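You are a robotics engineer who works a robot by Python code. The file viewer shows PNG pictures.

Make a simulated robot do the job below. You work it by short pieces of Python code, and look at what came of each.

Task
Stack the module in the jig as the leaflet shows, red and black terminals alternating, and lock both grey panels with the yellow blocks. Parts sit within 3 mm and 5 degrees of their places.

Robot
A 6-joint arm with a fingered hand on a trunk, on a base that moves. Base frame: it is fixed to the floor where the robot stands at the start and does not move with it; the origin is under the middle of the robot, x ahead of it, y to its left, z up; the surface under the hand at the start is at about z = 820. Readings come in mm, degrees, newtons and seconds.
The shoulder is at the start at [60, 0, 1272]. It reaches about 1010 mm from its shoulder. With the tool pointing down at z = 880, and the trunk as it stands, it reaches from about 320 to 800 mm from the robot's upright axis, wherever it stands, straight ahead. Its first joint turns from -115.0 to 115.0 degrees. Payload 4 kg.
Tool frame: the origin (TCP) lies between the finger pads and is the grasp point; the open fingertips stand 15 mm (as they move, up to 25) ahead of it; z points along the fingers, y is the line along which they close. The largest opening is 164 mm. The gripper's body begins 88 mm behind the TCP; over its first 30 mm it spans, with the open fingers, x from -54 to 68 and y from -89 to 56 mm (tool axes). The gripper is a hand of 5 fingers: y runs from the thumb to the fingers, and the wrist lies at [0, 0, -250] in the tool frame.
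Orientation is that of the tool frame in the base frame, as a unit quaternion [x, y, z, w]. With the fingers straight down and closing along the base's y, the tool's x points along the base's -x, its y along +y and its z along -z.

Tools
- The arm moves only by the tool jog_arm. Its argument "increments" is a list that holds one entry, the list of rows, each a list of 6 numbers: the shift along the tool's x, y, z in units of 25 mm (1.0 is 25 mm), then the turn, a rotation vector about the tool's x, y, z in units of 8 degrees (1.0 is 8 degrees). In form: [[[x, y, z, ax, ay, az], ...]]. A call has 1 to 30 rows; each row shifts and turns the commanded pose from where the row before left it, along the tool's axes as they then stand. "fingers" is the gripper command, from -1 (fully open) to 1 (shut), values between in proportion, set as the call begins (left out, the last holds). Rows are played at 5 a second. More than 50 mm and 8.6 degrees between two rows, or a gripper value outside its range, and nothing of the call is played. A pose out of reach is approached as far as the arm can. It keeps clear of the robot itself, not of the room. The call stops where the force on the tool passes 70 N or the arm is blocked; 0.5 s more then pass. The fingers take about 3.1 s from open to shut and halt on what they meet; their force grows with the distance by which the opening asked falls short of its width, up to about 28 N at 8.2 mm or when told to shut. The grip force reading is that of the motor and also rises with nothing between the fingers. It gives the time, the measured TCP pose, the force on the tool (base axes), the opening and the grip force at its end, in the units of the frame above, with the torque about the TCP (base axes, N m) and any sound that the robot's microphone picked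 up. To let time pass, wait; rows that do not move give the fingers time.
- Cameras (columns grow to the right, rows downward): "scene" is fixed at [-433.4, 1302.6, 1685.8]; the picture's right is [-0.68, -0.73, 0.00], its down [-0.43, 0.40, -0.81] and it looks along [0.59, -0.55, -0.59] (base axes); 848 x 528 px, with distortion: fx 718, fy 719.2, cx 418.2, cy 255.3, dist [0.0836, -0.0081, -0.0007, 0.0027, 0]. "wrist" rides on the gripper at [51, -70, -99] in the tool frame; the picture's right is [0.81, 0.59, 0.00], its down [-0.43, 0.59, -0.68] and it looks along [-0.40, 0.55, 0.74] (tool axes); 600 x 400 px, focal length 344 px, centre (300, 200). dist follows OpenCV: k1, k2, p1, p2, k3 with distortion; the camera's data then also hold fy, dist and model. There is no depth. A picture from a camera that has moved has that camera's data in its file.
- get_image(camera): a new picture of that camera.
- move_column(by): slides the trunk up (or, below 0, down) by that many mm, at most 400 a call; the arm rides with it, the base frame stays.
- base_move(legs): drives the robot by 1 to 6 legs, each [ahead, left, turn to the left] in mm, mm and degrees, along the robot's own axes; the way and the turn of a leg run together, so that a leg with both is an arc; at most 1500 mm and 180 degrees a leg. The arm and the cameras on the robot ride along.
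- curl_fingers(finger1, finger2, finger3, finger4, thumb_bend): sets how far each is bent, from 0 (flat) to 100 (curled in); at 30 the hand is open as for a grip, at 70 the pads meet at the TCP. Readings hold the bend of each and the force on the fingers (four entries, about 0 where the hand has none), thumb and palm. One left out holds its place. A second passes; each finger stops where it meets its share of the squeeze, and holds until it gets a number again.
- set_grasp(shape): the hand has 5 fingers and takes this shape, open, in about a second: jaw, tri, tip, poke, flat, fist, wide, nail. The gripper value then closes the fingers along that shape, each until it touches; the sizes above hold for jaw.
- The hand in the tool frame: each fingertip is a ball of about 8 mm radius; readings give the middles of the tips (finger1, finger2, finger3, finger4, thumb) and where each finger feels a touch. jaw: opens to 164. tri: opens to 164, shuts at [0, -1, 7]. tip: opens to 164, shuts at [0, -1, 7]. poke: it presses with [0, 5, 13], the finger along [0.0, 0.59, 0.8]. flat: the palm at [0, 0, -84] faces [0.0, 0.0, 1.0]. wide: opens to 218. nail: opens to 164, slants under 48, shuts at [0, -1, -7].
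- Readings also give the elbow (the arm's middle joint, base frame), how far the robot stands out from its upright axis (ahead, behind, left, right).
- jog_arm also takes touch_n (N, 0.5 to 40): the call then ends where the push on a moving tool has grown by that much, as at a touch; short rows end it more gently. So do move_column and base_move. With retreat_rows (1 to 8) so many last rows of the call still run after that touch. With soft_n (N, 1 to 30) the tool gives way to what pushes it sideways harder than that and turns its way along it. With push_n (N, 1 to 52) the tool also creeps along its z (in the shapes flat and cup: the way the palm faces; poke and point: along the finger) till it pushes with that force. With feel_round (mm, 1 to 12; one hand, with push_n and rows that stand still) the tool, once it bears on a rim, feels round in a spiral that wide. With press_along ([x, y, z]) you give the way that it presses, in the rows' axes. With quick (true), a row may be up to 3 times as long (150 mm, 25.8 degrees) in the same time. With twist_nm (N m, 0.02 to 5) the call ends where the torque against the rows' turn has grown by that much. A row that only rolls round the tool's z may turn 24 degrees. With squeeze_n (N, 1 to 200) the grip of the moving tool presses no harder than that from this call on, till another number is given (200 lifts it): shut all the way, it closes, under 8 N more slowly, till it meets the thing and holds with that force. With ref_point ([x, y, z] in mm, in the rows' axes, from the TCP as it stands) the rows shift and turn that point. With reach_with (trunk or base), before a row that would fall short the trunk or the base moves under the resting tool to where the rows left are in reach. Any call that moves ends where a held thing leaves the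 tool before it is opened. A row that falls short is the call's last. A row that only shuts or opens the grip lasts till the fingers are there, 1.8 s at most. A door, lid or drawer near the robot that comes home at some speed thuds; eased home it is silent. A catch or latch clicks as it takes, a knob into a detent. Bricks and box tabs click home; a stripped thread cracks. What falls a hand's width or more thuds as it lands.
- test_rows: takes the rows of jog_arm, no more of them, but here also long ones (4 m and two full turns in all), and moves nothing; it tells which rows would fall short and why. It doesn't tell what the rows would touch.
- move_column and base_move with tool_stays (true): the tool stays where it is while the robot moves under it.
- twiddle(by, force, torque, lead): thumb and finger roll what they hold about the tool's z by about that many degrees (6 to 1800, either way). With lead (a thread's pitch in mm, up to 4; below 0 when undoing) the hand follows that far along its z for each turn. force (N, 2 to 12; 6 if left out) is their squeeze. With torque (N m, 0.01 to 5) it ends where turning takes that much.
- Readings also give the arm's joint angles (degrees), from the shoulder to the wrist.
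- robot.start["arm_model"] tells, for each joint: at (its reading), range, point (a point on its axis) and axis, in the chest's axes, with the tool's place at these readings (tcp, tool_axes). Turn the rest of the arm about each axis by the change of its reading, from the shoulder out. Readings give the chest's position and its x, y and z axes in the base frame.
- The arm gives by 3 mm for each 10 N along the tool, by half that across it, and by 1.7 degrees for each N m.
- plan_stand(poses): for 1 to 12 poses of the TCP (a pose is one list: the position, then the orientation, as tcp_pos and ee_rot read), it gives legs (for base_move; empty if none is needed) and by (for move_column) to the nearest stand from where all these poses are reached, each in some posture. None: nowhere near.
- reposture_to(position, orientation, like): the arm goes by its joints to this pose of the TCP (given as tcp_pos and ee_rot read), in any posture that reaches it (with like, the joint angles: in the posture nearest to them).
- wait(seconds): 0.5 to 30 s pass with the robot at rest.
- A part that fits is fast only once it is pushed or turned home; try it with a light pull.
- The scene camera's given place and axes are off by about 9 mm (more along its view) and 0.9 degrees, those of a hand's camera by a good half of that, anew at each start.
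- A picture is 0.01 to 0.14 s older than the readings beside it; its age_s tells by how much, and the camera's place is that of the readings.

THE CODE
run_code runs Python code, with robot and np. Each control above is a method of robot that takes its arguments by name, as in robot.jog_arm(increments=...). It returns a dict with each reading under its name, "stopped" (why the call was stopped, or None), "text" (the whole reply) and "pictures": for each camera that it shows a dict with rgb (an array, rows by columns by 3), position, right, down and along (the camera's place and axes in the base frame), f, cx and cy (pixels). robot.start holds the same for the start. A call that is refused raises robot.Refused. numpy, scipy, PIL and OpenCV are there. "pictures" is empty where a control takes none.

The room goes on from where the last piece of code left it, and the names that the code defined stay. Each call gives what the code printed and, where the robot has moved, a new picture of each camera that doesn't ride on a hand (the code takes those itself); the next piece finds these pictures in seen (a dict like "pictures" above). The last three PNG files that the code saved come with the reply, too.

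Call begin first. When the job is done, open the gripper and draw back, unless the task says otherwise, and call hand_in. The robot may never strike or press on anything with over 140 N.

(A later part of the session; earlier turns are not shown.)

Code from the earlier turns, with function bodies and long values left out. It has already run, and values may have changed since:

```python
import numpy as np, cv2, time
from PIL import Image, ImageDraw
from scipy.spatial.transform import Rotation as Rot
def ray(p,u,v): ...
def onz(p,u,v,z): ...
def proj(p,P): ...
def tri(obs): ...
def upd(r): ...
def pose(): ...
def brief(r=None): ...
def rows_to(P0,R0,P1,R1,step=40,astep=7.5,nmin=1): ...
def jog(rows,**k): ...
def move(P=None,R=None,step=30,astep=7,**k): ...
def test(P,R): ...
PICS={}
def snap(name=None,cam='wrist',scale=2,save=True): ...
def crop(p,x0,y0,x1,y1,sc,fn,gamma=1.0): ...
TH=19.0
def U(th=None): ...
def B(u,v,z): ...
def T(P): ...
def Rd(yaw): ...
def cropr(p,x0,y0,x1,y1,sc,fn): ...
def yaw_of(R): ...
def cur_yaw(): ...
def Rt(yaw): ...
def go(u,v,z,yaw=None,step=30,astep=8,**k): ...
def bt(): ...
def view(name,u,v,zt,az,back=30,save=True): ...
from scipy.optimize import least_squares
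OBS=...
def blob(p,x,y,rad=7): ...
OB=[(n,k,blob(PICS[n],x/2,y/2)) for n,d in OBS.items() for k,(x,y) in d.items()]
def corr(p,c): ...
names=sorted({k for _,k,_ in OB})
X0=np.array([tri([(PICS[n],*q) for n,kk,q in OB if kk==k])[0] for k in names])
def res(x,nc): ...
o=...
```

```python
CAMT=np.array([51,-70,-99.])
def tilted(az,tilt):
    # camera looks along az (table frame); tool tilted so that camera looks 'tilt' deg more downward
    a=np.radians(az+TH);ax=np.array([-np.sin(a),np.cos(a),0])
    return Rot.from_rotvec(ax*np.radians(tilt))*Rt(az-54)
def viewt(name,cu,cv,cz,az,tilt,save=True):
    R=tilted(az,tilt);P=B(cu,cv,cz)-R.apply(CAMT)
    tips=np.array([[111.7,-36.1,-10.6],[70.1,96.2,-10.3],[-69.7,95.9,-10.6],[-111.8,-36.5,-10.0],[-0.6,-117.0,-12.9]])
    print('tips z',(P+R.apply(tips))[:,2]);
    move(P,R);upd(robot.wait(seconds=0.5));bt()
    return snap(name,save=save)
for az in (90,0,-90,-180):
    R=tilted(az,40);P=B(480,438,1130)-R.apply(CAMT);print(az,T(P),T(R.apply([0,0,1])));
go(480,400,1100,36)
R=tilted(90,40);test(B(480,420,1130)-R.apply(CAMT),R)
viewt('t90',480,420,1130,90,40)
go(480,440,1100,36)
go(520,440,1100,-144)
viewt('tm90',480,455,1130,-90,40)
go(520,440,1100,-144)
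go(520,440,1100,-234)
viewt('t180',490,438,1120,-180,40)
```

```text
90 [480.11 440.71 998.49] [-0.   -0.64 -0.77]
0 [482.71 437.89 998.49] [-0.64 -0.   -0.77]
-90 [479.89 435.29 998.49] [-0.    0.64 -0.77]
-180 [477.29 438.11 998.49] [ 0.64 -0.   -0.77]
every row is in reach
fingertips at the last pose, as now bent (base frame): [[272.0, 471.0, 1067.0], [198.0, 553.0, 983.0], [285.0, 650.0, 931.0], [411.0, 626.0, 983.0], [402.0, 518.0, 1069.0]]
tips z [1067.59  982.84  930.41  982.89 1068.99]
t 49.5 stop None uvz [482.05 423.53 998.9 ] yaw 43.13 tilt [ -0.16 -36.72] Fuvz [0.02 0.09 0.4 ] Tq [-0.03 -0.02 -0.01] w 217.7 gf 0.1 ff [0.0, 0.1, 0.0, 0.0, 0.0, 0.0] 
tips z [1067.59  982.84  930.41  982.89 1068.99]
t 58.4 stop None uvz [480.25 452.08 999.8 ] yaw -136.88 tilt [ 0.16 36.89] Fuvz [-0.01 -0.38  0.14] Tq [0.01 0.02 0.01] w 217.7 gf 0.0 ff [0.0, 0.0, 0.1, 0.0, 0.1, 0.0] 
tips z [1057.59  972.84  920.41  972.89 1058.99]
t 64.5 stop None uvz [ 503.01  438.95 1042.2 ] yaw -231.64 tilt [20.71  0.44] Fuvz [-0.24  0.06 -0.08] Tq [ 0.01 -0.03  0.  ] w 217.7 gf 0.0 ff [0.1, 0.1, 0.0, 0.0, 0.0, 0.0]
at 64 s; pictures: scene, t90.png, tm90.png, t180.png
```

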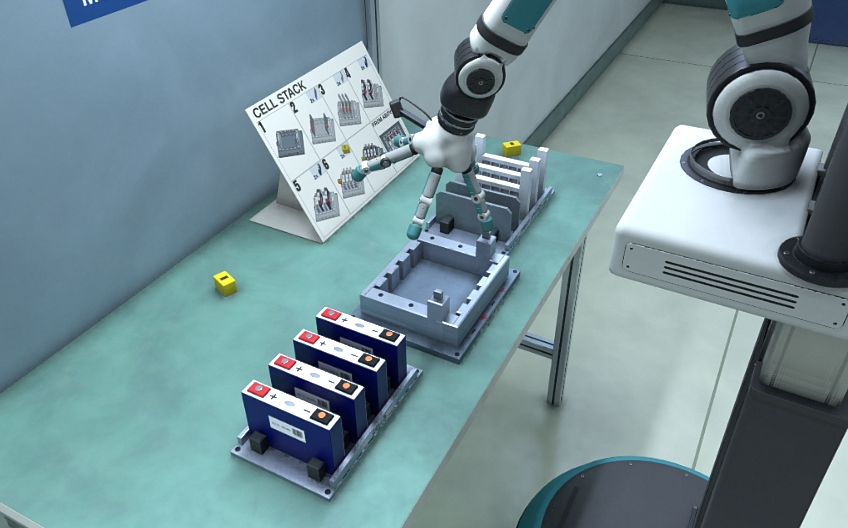

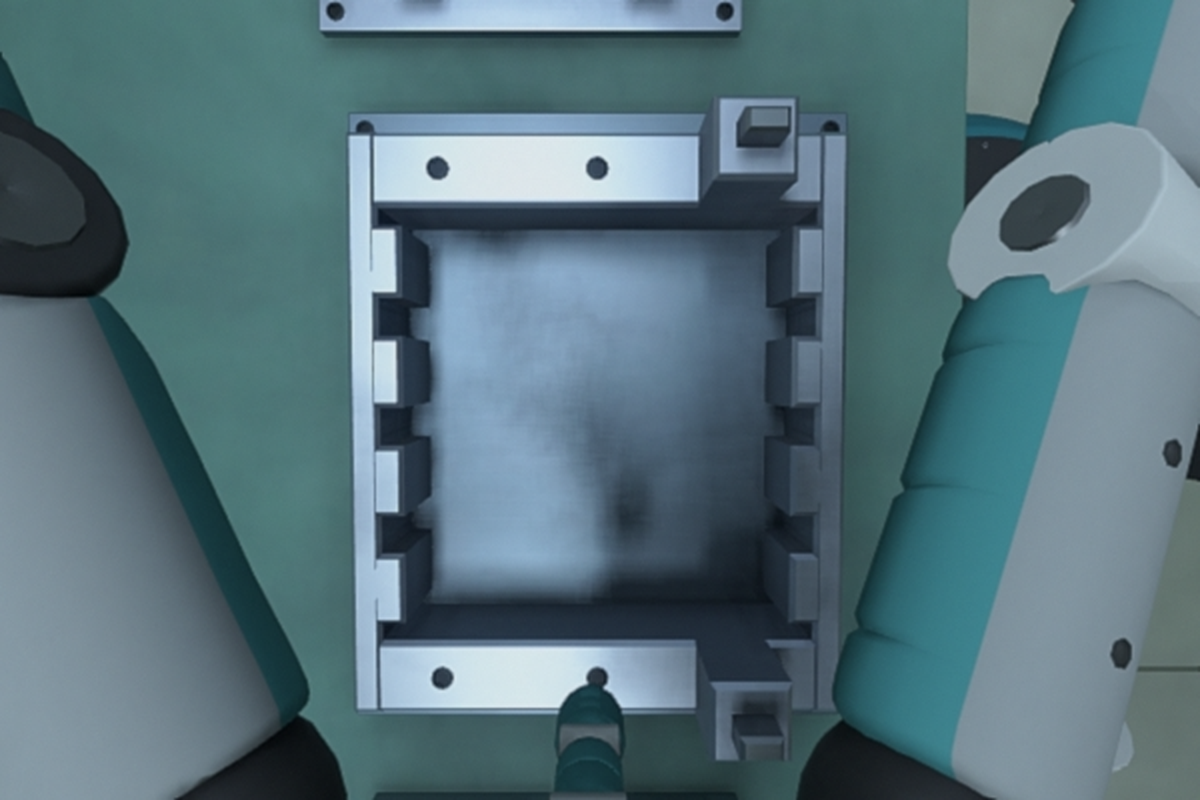

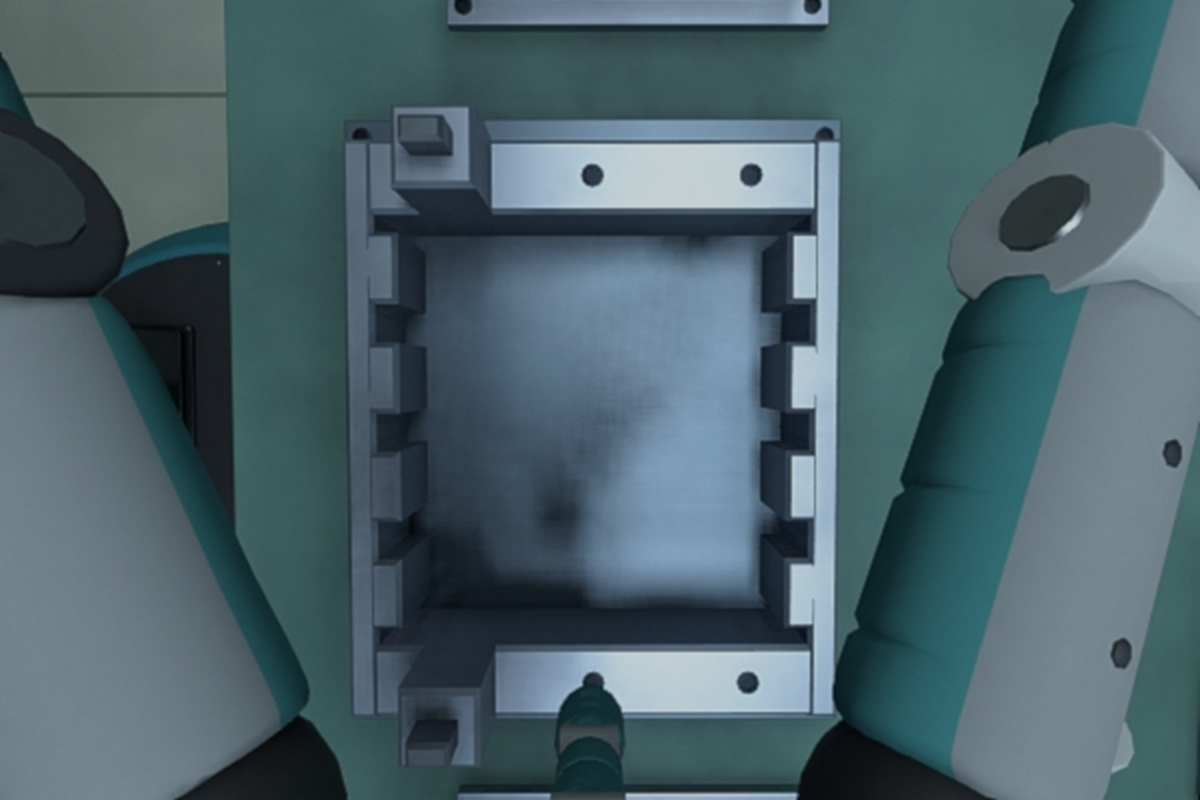

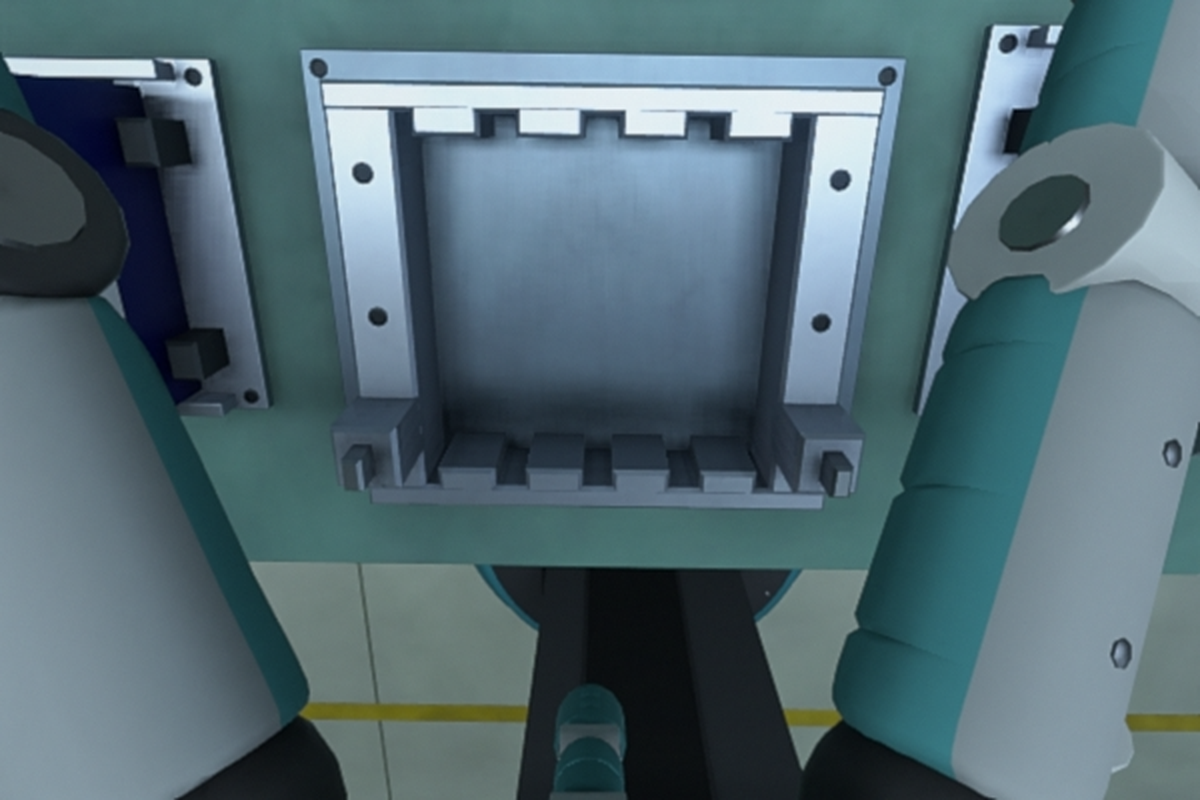

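```python
move(B(520,440,1100),Rt(-234));upd(robot.wait(seconds=.5));bt()
OBS.update({'t90':dict(Rf=(438,168),Rm=(597,168),Lf=(442,678),pLf=(335,11),pLn=(725,11)),
'tm90':dict(Lm=(592,175),Lf=(751,175),Rf=(748,682)),
't180':dict(Lf=(362,173),Lm=(378,317),Rf=(840,180),Rm=(821,322),bRf=(887,76),cRf=(193,76),cRn=(251,397),pLf=(1008,43))})
OB=[(n,k,blob(PICS[n],x/2,y/2)) for n,d in OBS.items() for k,(x,y) in d.items()]
vn=list(OBS)
def perturb(p,e):
    # reading noise of the tool pose: shift (mm), turn (deg) about the TCP
    Rr=Rot.from_rotvec(np.radians(e[3:]));q=dict(p);c=p['tcp'][0]
    q.update(position=c+Rr.apply(p['position']-c)+e[:3],right=Rr.apply(p['right']),down=Rr.apply(p['down']),along=Rr.apply(p['along']));return q
def res2(x):
    c=x[:6];X=x[6:6+3*len(names)].reshape(-1,3);E=x[6+3*len(names):].reshape(-1,6)
    cams={n:perturb(corr(PICS[n],c),E[i]) for i,n in enumerate(vn)}
    return np.concatenate([(proj(cams[n],X[names.index(k)])[0]-q)/.12 for n,k,q in OB]+[c[:3]/10,c[3:6]/1,(E[:,:3]/.4).ravel(),(E[:,3:]/.1).ravel()])
o=least_squares(res2,np.r_[np.zeros(6),X0.ravel(),np.zeros(6*len(vn))])
CAL=o.x[:6];cov=np.linalg.inv(o.jac.T@o.jac);print(CAL,np.sqrt(np.diag(cov))[:9],'rms',np.sqrt((o.fun[:2*len(OB)]**2).mean())*.12)
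HOLES=dict(zip(names,o.x[6:6+3*len(names)].reshape(-1,3)))
for k,X in HOLES.items(): print(k,T(X))
E=o.x[6+3*len(names):].reshape(-1,6)
for n,e in zip(vn,E): print(n,e)
CAM={n:perturb(corr(PICS[n],CAL),E[i]) for i,n in enumerate(vn)}
p=PICS['j0'];P,R=p['tcp'];pc=corr(p,CAL)
print('cam in tool',R.inv().apply(pc['position']-P),R.inv().apply(p['position']-P))
tip=P+R.apply([-69.7,95.9,-10.6]);print('tip',proj(p,tip)*2,proj(pc,tip)*2,np.linalg.norm(tip-pc['position']))
```

```text
t 66.2 stop None uvz [ 521.69  440.98 1100.2 ] yaw -233.91 tilt [ 0.09 -0.07] Fuvz [-0.07 -0.17  0.  ] Tq [-0.03 -0.02  0.01] w 217.7 gf 0.0 ff [0.0, 0.0, 0.1, 0.1, 0.0, 0.0] 
[  1.9   -3.87 -11.91   0.42   0.16  -0.26] [0.39 0.35 0.89 0.04 0.08 0.11 0.32 0.37 0.53] rms 0.0494661248189258
Lf [540.87 535.37 878.94]
Lm [480.72 535.35 878.92]
Rf [540.92 339.93 879.  ]
Rm [480.75 339.9  879.04]
bLn [378.51 564.81 834.41]
bRf [583.09 310.61 834.73]
cRf [579.32 625.53 828.15]
cRn [422.55 625.16 828.59]
pLf [597.45 256.27 828.78]
pLn [424.1  255.95 828.58]
j90 [-0.6   0.36  0.43  0.05  0.07 -0.02]
j0 [-0.1  -0.51 -0.67 -0.02 -0.02  0.01]
jm90 [-0.25  0.34 -0.35  0.09  0.05  0.03]
jm90b [-0.15 -0.54  0.4  -0.1   0.02 -0.01]
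j180 [ 0.09 -0.38  0.15 -0.02  0.01  0.03]
jm135 [ 0.35 -0.41 -0.12 -0.09 -0.07  0.03]
j0b [-0.3  -0.37  0.03 -0.03 -0.02  0.04]
j90b [ 0.15  0.42 -0.19  0.04 -0.07 -0.11]
j45 [ 0.35 -0.37  0.44 -0.1   0.01  0.02]
t90 [-0.46  0.83  0.22  0.04  0.02 -0.05]
tm90 [ 0.11  0.48 -0.04  0.06 -0.    0.  ]
t180 [ 0.81  0.15 -0.29 -0.01 -0.05  0.01]
cam in tool [  58.47  -76.36 -106.43] [  50.5   -68.68 -100.28]
tip [[600.15 702.  ]] [[590.75 703.6 ]] 235.12532938392982
at 66 s; pictures: scene
```

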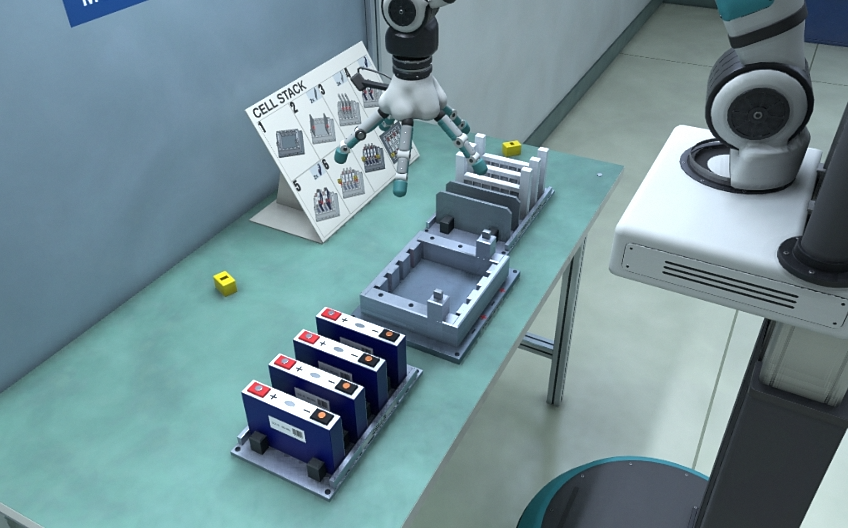

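```python
def cam(p):
    if isinstance(p,str):
        if p in CAM: return CAM[p]
        p=PICS[p]
    return corr(p,CAL)
def sample(c,Pts):
    q=proj(c,Pts.reshape(-1,3)).reshape(*Pts.shape[:-1],2)-0.5
    return cv2.remap(c['rgb'],q[...,0].astype(np.float32),q[...,1].astype(np.float32),cv2.INTER_CUBIC)
def Bv(u,v,z):
    a,b=U();u,v,z=np.broadcast_arrays(u,v,z);return u[...,None]*a+v[...,None]*b+z[...,None]*np.array([0,0,1.])
def ortho(c,z,u0,u1,v0,v1,sc=5,fn=None,grid=10,gamma=.8,marks=()):
    # picture: up = +u, left = +v
    us=u1-(np.arange(int((u1-u0)*sc))+.5)/sc; vs=v1-(np.arange(int((v1-v0)*sc))+.5)/sc
    im=sample(c,Bv(us[:,None],vs[None,:],np.array(z,float)))
    im=(255*(im/255.)**gamma).astype(np.uint8)
    I=Image.fromarray(im);d=ImageDraw.Draw(I,'RGBA')
    if grid:
        for u in range(int(np.ceil(u0/grid))*grid,int(u1)+1,grid):
            y=(u1-u)*sc;d.line([0,y,I.width,y],fill=(255,255,0,50));d.text((2,y-11),str(u),fill=(255,255,0,255))
        for v in range(int(np.ceil(v0/grid))*grid,int(v1)+1,grid):
            x=(v1-v)*sc;d.line([x,0,x,I.height],fill=(255,255,0,50));d.text((x+2,2),str(v),fill=(255,255,0,255))
    for (a,b,c_,e) in marks: d.rectangle([(v1-e)*sc,(u1-b)*sc,(v1-c_)*sc,(u1-a)*sc],outline=(255,0,0,200))
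    if fn: I.save(fn)
    return I
ortho(cam('t90'),879,375,585,315,560,6,'a.png')
ortho(cam('tm90'),879,375,585,315,560,6,'b.png')
def triT(*obs):
    X,e=tri([(cam(n),x/2,y/2) for n,x,y in obs]);return T(X),np.array(e)
print('tower R top corners',triT(('t90',719,98),('tm90',476,766),('j0b',313,222)))
print('tower R top inner near',triT(('t90',796,173),('tm90',400,687),('j0b',368,163)))
print('tower R top inner far',triT(('t90',718,173),('tm90',480,687),('j0b',380,222)))
print('tower L inner near',triT(('t90',790,683),('tm90',393,181),('j0b',815,164)))
print('tower L inner far',triT(('t90',712,683),('tm90',469,181),('j0b',803,223)))
print('floor corner',triT(('t90',600,604),('j90b',570,383)))
```

```text
tower R top corners (array([441.03, 326.89, 913.28]), array([0.27, 0.09, 0.33]))
tower R top inner near (array([416.03, 353.54, 914.23]), array([1.87, 1.11, 0.85]))
tower R top inner far (array([441.73, 352.31, 911.51]), array([1.63, 1.15, 0.51]))
tower L inner near (array([415.9 , 522.18, 914.53]), array([1.19, 1.11, 0.3 ]))
tower L inner far (array([441.12, 522.92, 912.8 ]), array([1.27, 1.15, 0.37]))
floor corner (array([484.99, 519.67, 837.42]), array([5.45, 5.45]))
at 66 s; pictures: a.png, b.png
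```

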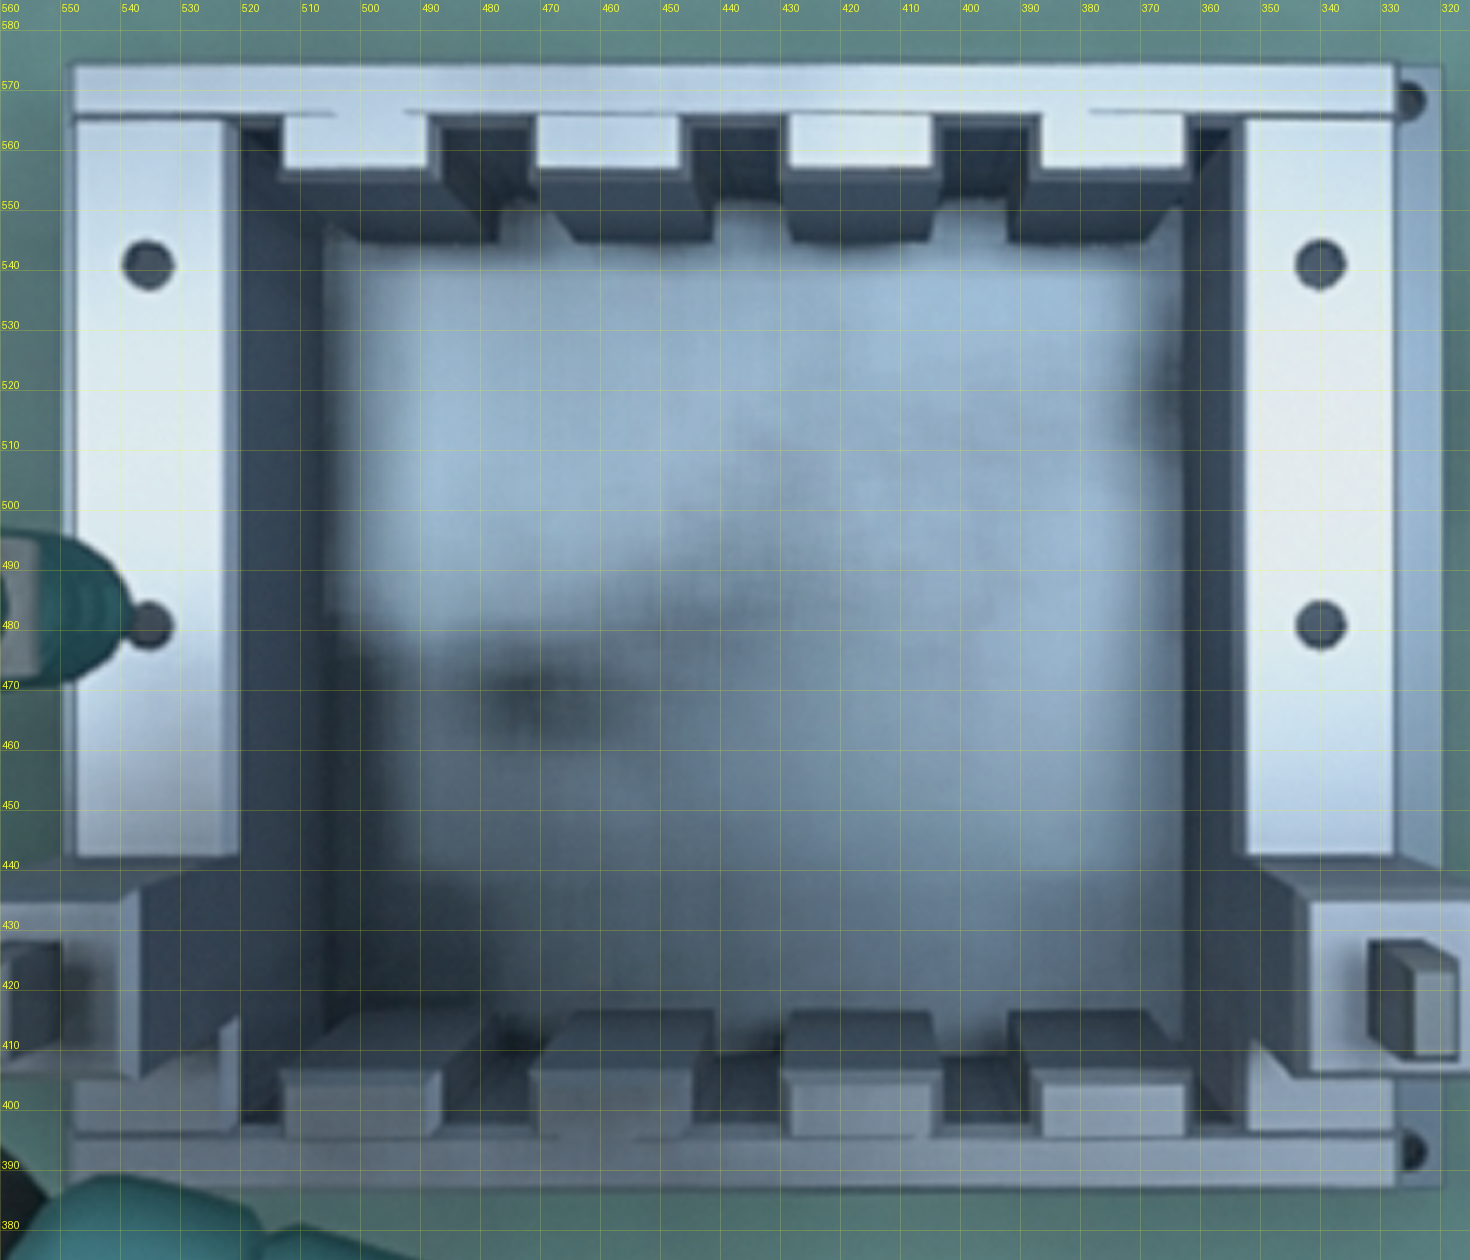

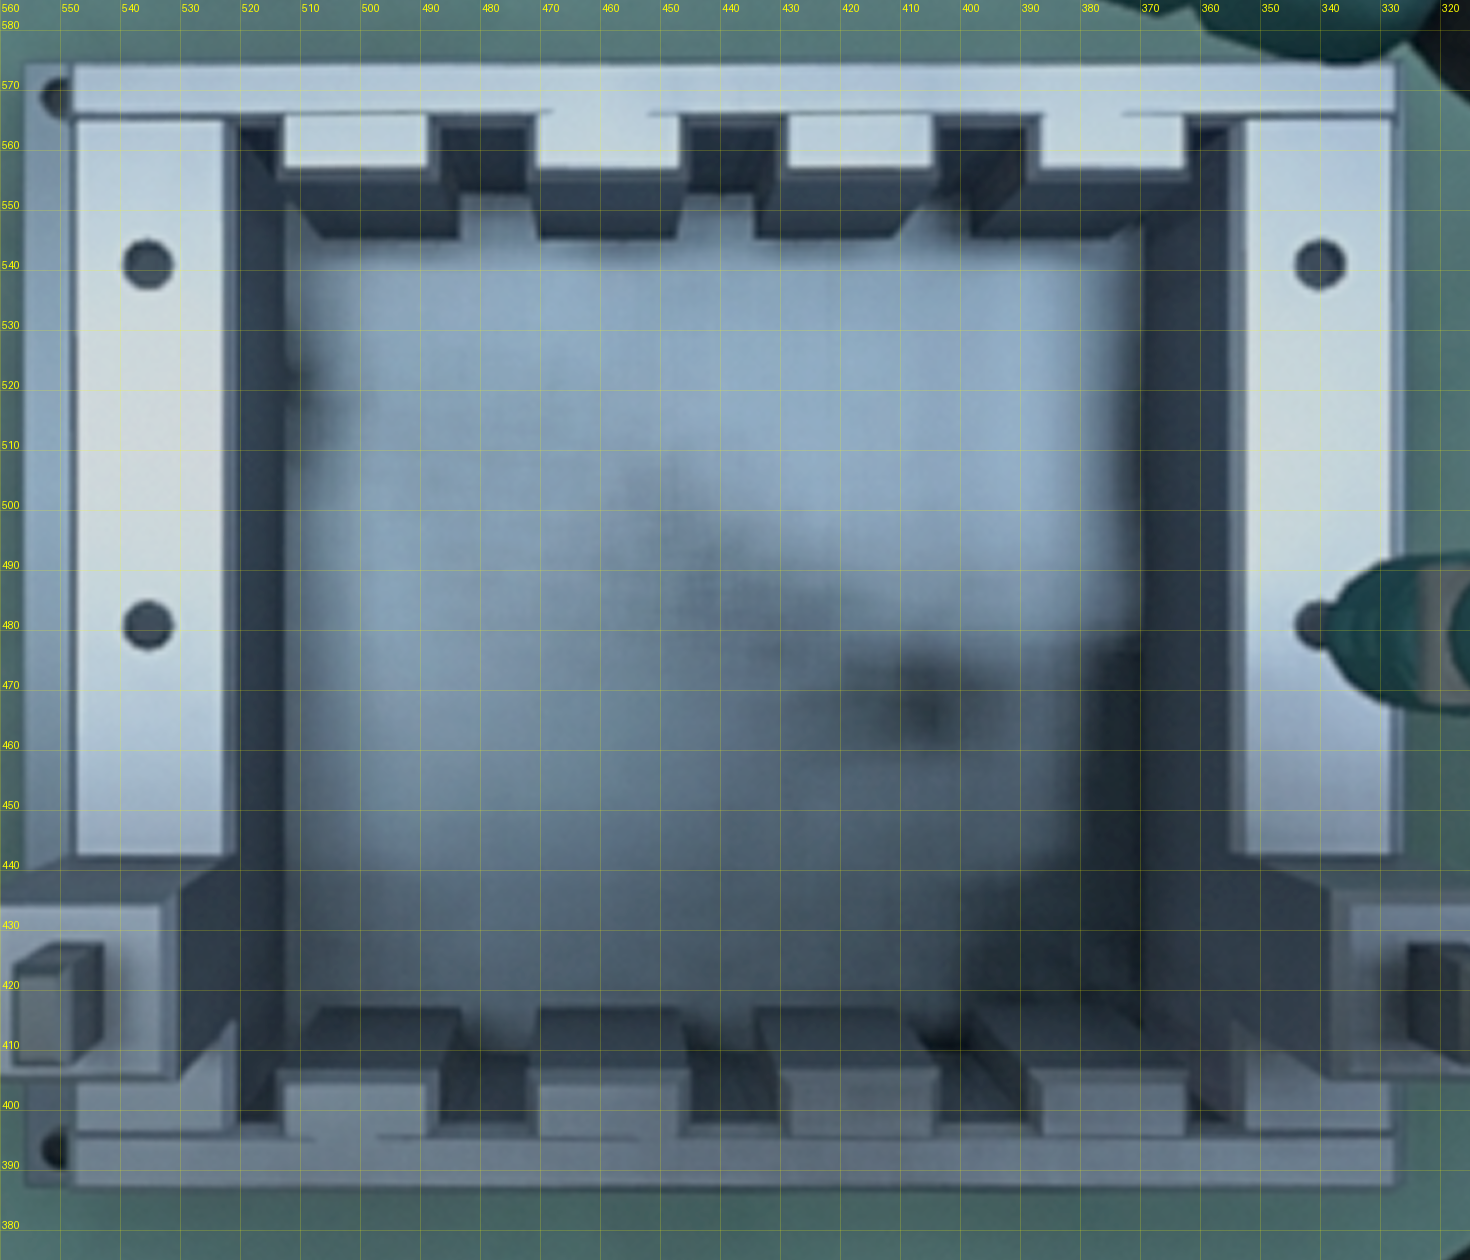

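```python
go(500,300,1100,-144)
view('r180',500,140,1060,-180,back=70)
view('r0',500,140,1060,0,back=70)
view('r90',500,130,1060,90,back=110)
```

```text
t 72.8 stop None uvz [ 570.06  140.99 1059.7 ] yaw -234.17 tilt [-0.05  0.32] Fuvz [ 0.01  0.06 -0.01] Tq [0. 0. 0.] w 217.7 gf 0.1 ff [0.1, 0.1, 0.0, 0.0, 0.0, 0.1] 
t 78.5 stop None uvz [ 429.28  139.12 1058.3 ] yaw -53.91 tilt [ 0.53 -0.25] Fuvz [0.17 0.07 0.35] Tq [ 0.03 -0.01  0.03] w 217.7 gf 0.1 ff [0.0, 0.1, 0.1, 0.0, 0.1, 0.0] 
t 82.0 stop None uvz [ 498.07   21.3  1059.6 ] yaw 35.92 tilt [-0.26  0.19] Fuvz [ 0.05 -0.23  0.05] Tq [-0.02  0.03  0.03] w 217.7 gf 0.0 ff [0.0, 0.1, 0.1, 0.0, 0.1, 0.0]
at 82 s; pictures: scene, r180.png, r0.png, r90.png
```

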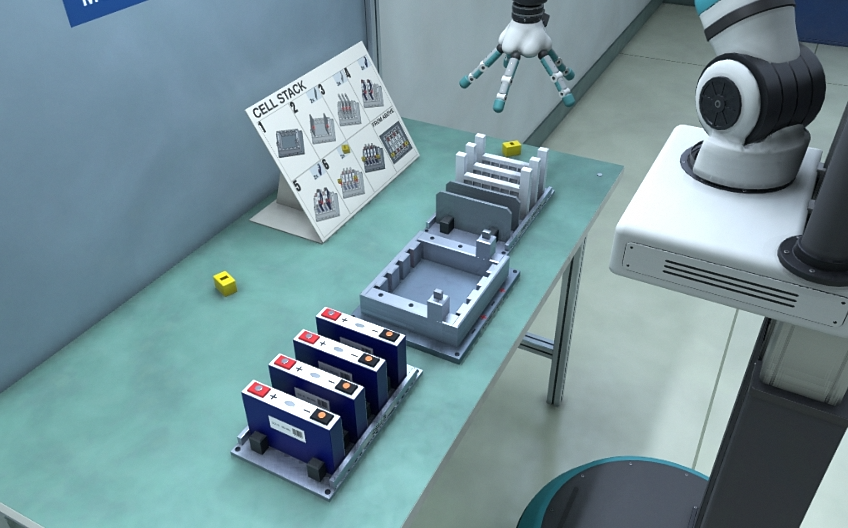

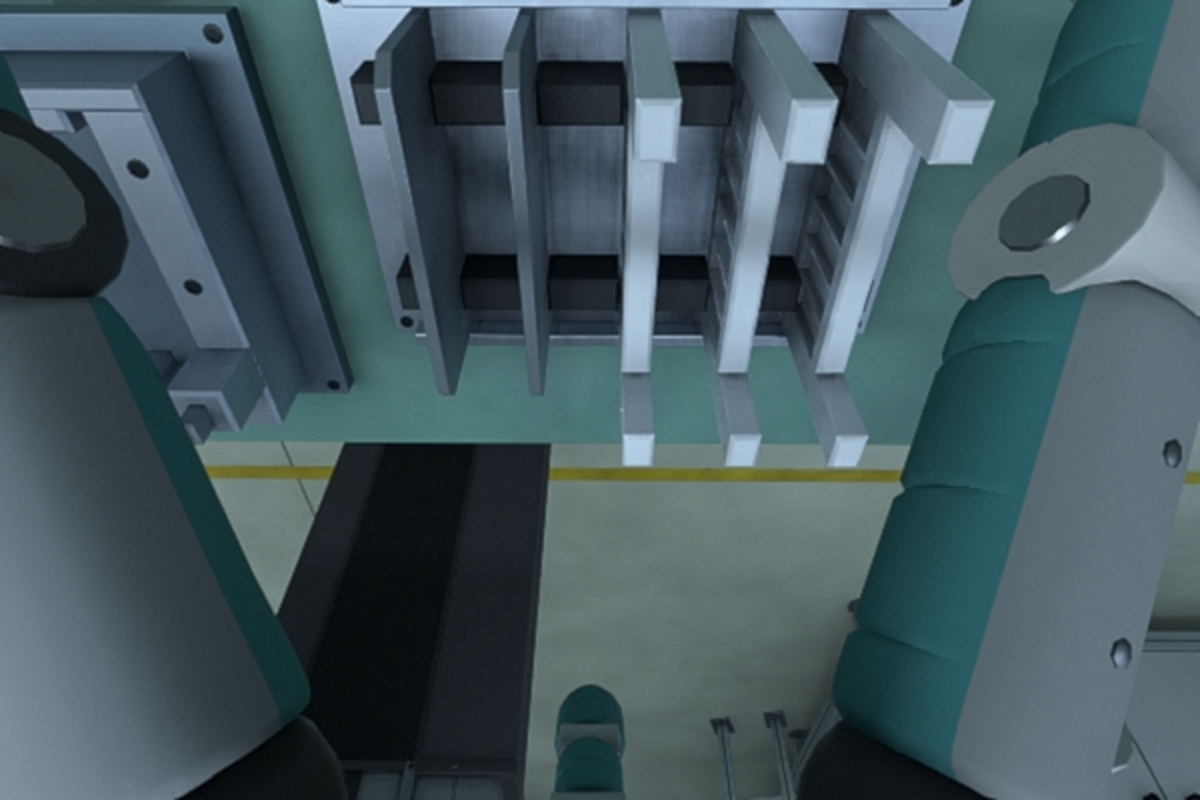

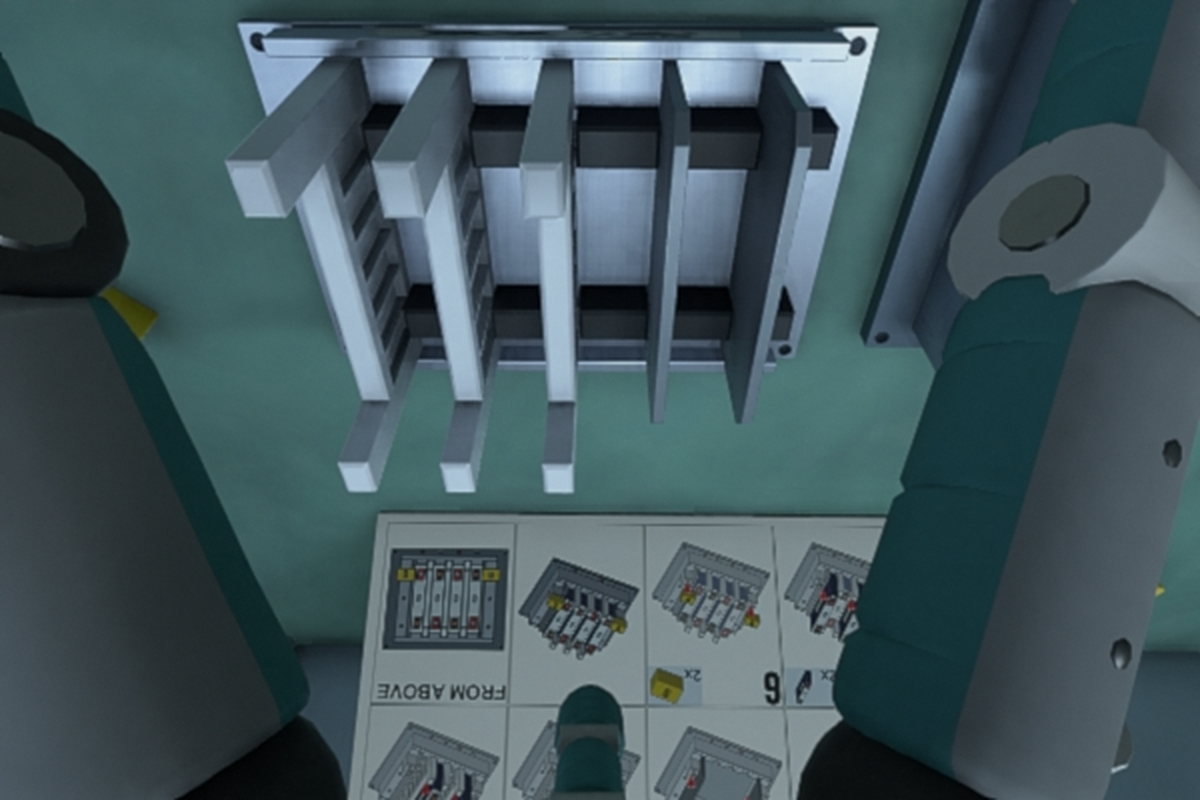

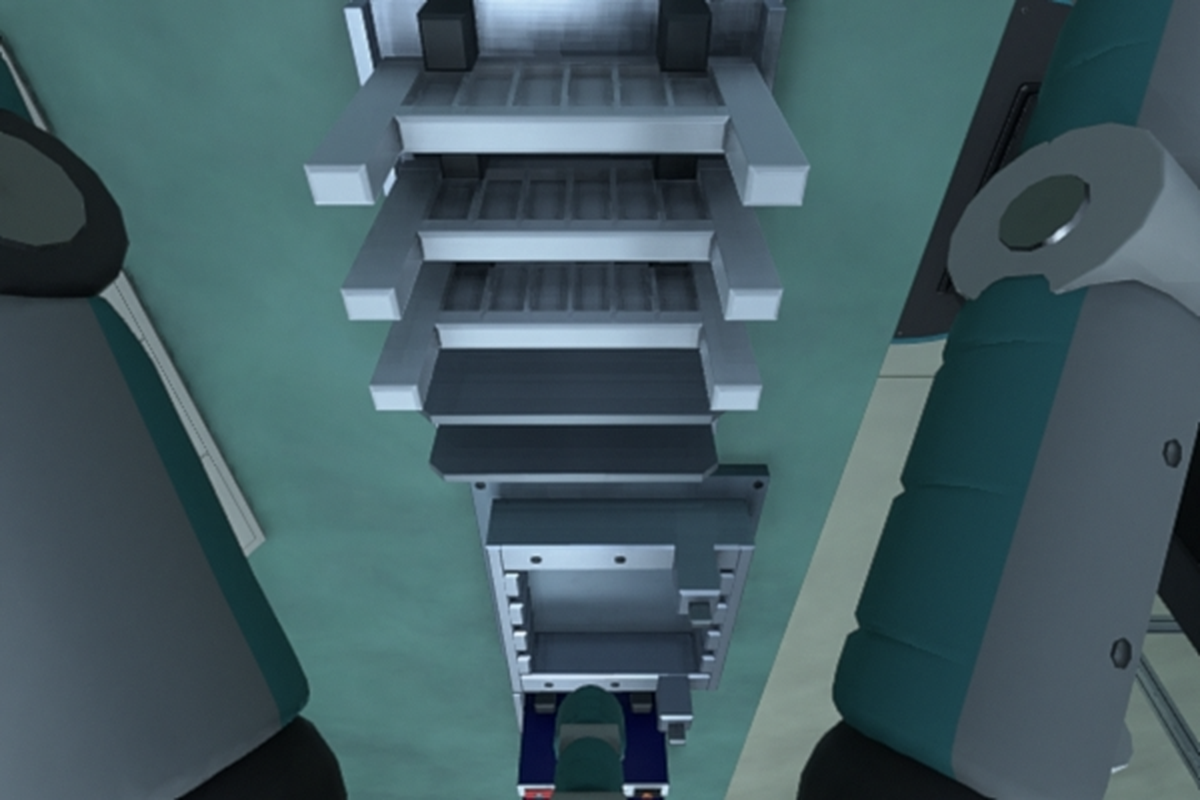

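```python
for n,o in dict(s3n=[('r0',254,190),('r180',848,450),('r90',775,185)],s3f=[('r0',358,477),('r180',958,133),('r90',340,184)],
 s2n=[('r0',400,191),('r180',741,450),('r90',752,304)],s2f=[('r0',458,477),('r180',809,132),('r90',371,304)],
 s1n=[('r0',544,191),('r180',638,450),('r90',736,397)],s1f=[('r0',558,478),('r180',657,131),('r90',397,397)],
 web3far=[('r0',374,400),('r90',399,134)],web3near=[('r180',832,374),('r90',726,134)],
 pAn=[('r0',803,147),('r90',703,477),('jm90',567,547)],pAf=[('r180',382,88),('r90',445,477),('jm90',816,548)],
 pBn=[('r0',682,147),('jm90',569,591)],pBf=[('r180',511,88),('jm90',801,592)],
 blk=[('r0',620,152),('r180',583,297)]).items():
    print(n,*triT(*o))
ims=[ortho(cam(n),914,415,605,150,240,5) for n in('r0','r180','jm90')]
Image.fromarray(np.hstack([np.array(i) for i in ims])).save('a.png')
ims=[ortho(cam(n),949,415,605,10,150,4.5) for n in('r0','r180','r90')]
Image.fromarray(np.hstack([np.array(i) for i in ims])).save('b.png')
```

```text
s3n [437.42  25.72 946.25] [0.83 0.34 0.79]
s3f [583.31  26.09 946.28] [0.45 0.94 1.12]
s2n [437.49  74.55 946.02] [0.67 0.75 0.94]
s2f [583.41  73.87 946.39] [0.84 0.57 1.18]
s1n [437.21 122.5  946.16] [0.54 0.48 0.81]
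s1f [583.31 121.91 946.36] [0.59 0.32 0.76]
web3far [573.21  25.42 902.92] [0.7 0.7]
web3near [448.52  25.38 904.83] [0.62 0.62]
pAn [437.58 217.86 908.02] [0.84 0.43 0.51]
pAf [582.95 217.9  907.84] [0.37 0.92 1.22]
pBn [437.55 172.   907.87] [0.49 0.49]
pBf [582.77 171.81 907.29] [0.46 0.46]
blk [460.42 149.71 856.92] [0.42 0.42]
at 82 s; pictures: a.png, b.png
```

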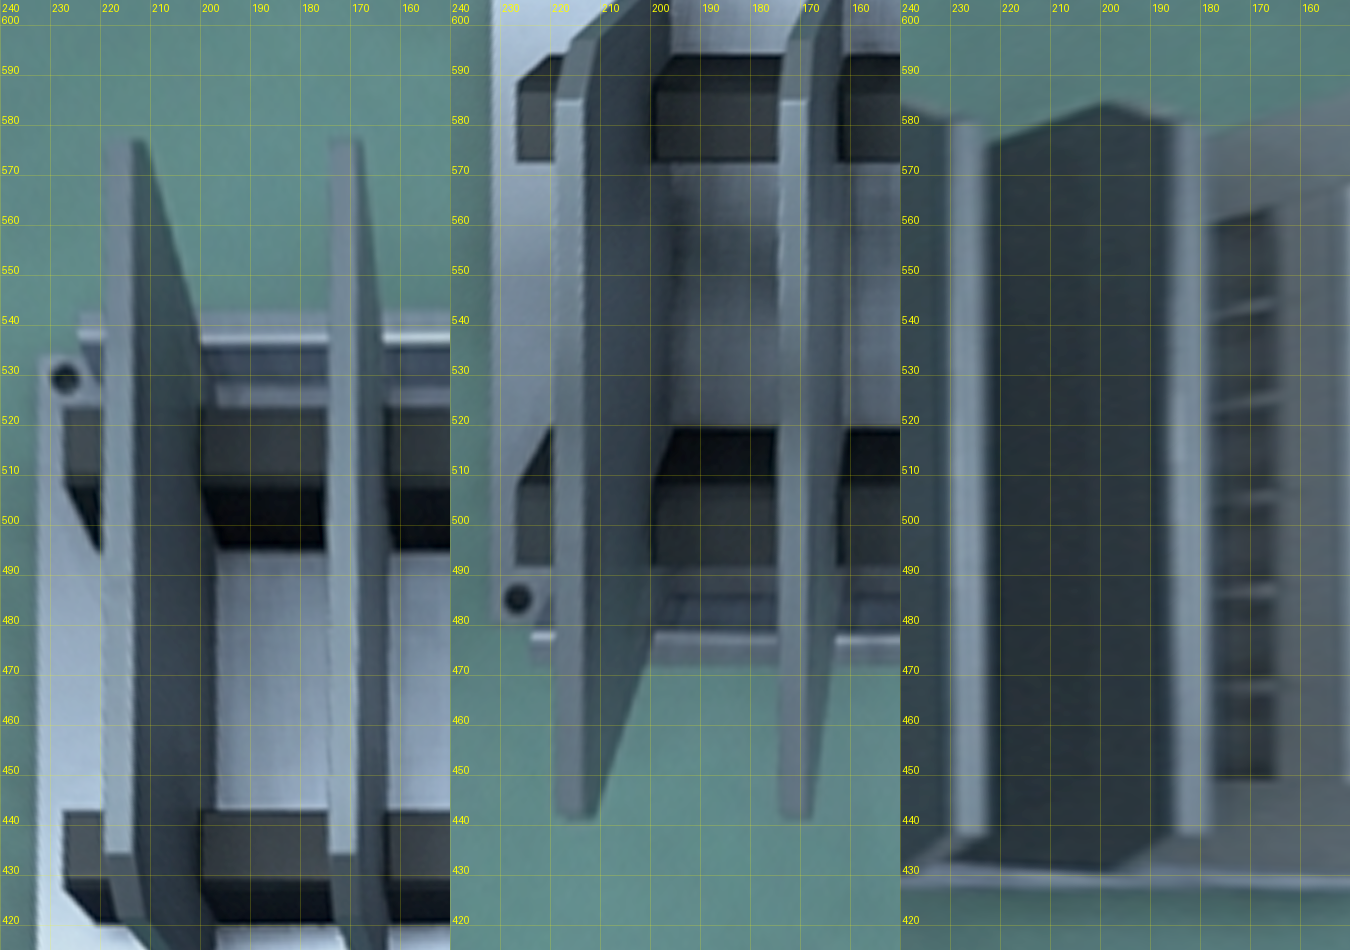

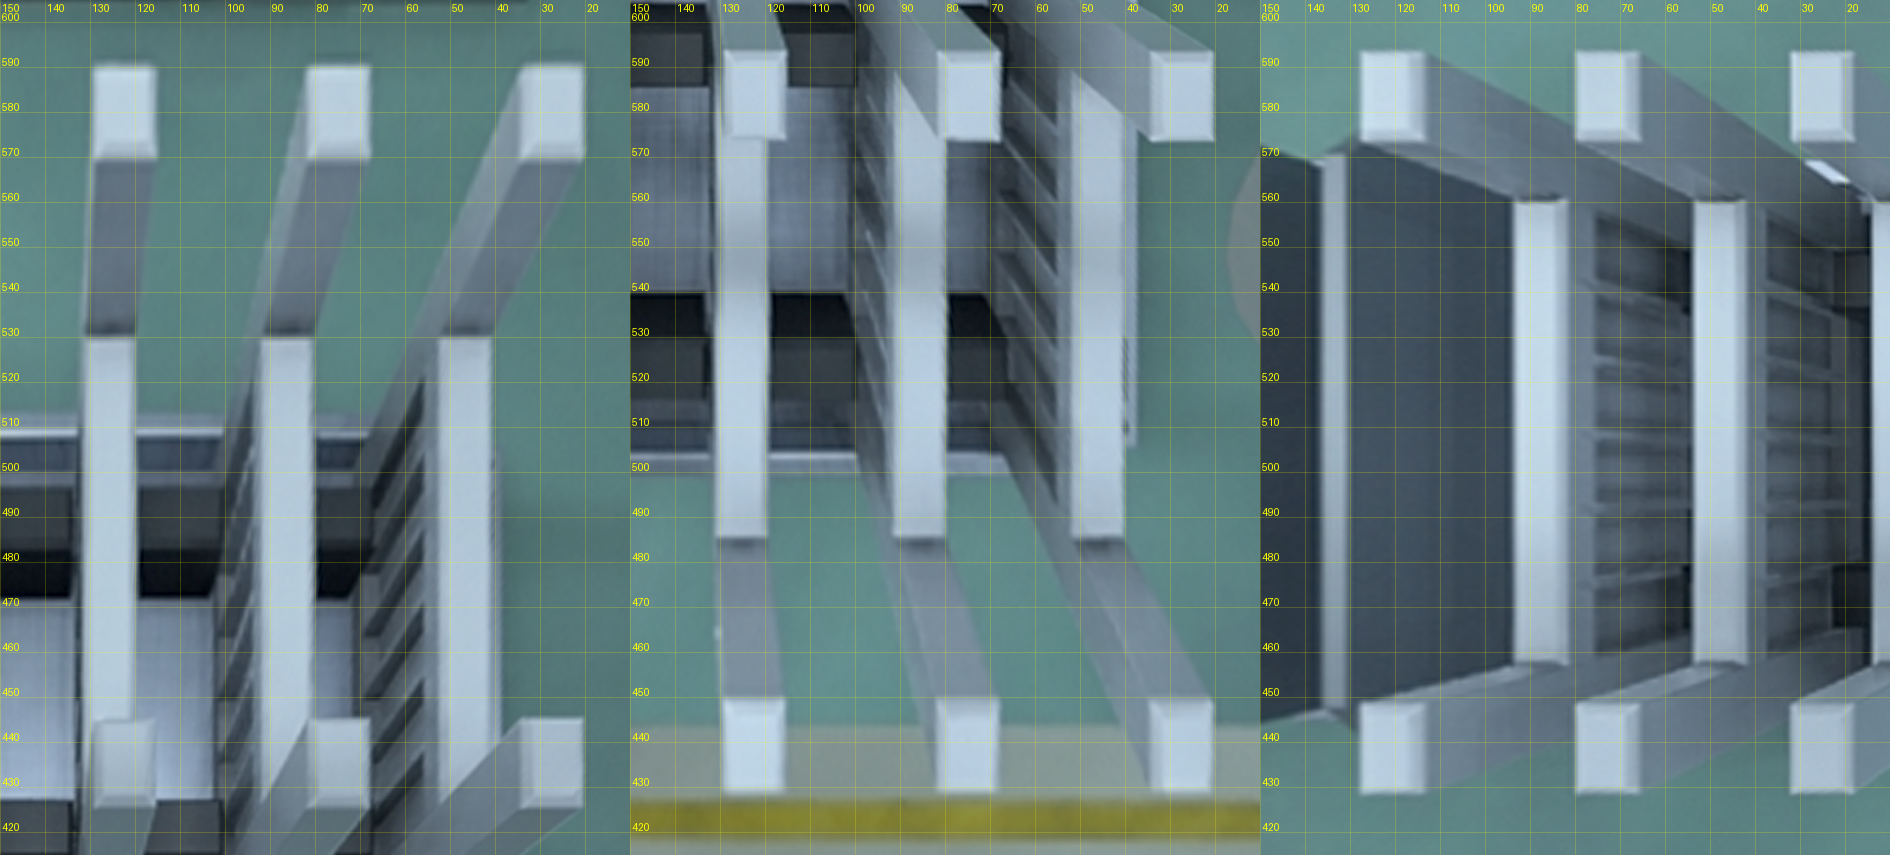

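```python
view('y2a',563,-150,1060,-90,back=120)
view('c0',500,750,1060,0,back=70)
view('c90',500,750,1060,90,back=110)
```

```text
t 87.7 stop None uvz [ 563.92  -32.57 1060.6 ] yaw -144.23 tilt [-0.03  0.23] Fuvz [-0.04 -0.01  0.11] Tq [-0.   -0.03  0.02] w 217.7 gf 0.0 ff [0.0, 0.2, 0.1, 0.0, 0.1, 0.0] 
t 94.7 stop None uvz [ 431.52  751.34 1057.9 ] yaw -53.91 tilt [-0.09 -0.5 ] Fuvz [-0.54  0.19  0.06] Tq [0. 0. 0.] w 217.7 gf 0.0 ff [0.0, 0.0, 0.0, 0.1, 0.1, 0.0] 
t 98.0 stop None uvz [ 499.4   640.08 1057.6 ] yaw 36.03 tilt [-0.03  0.23] Fuvz [0.01 0.3  0.19] Tq [ 0.    0.   -0.03] w 217.7 gf 0.0 ff [0.0, 0.0, 0.0, 0.0, 0.0, 0.0]
at 98 s; pictures: scene, y2a.png, c0.png, c90.png
```

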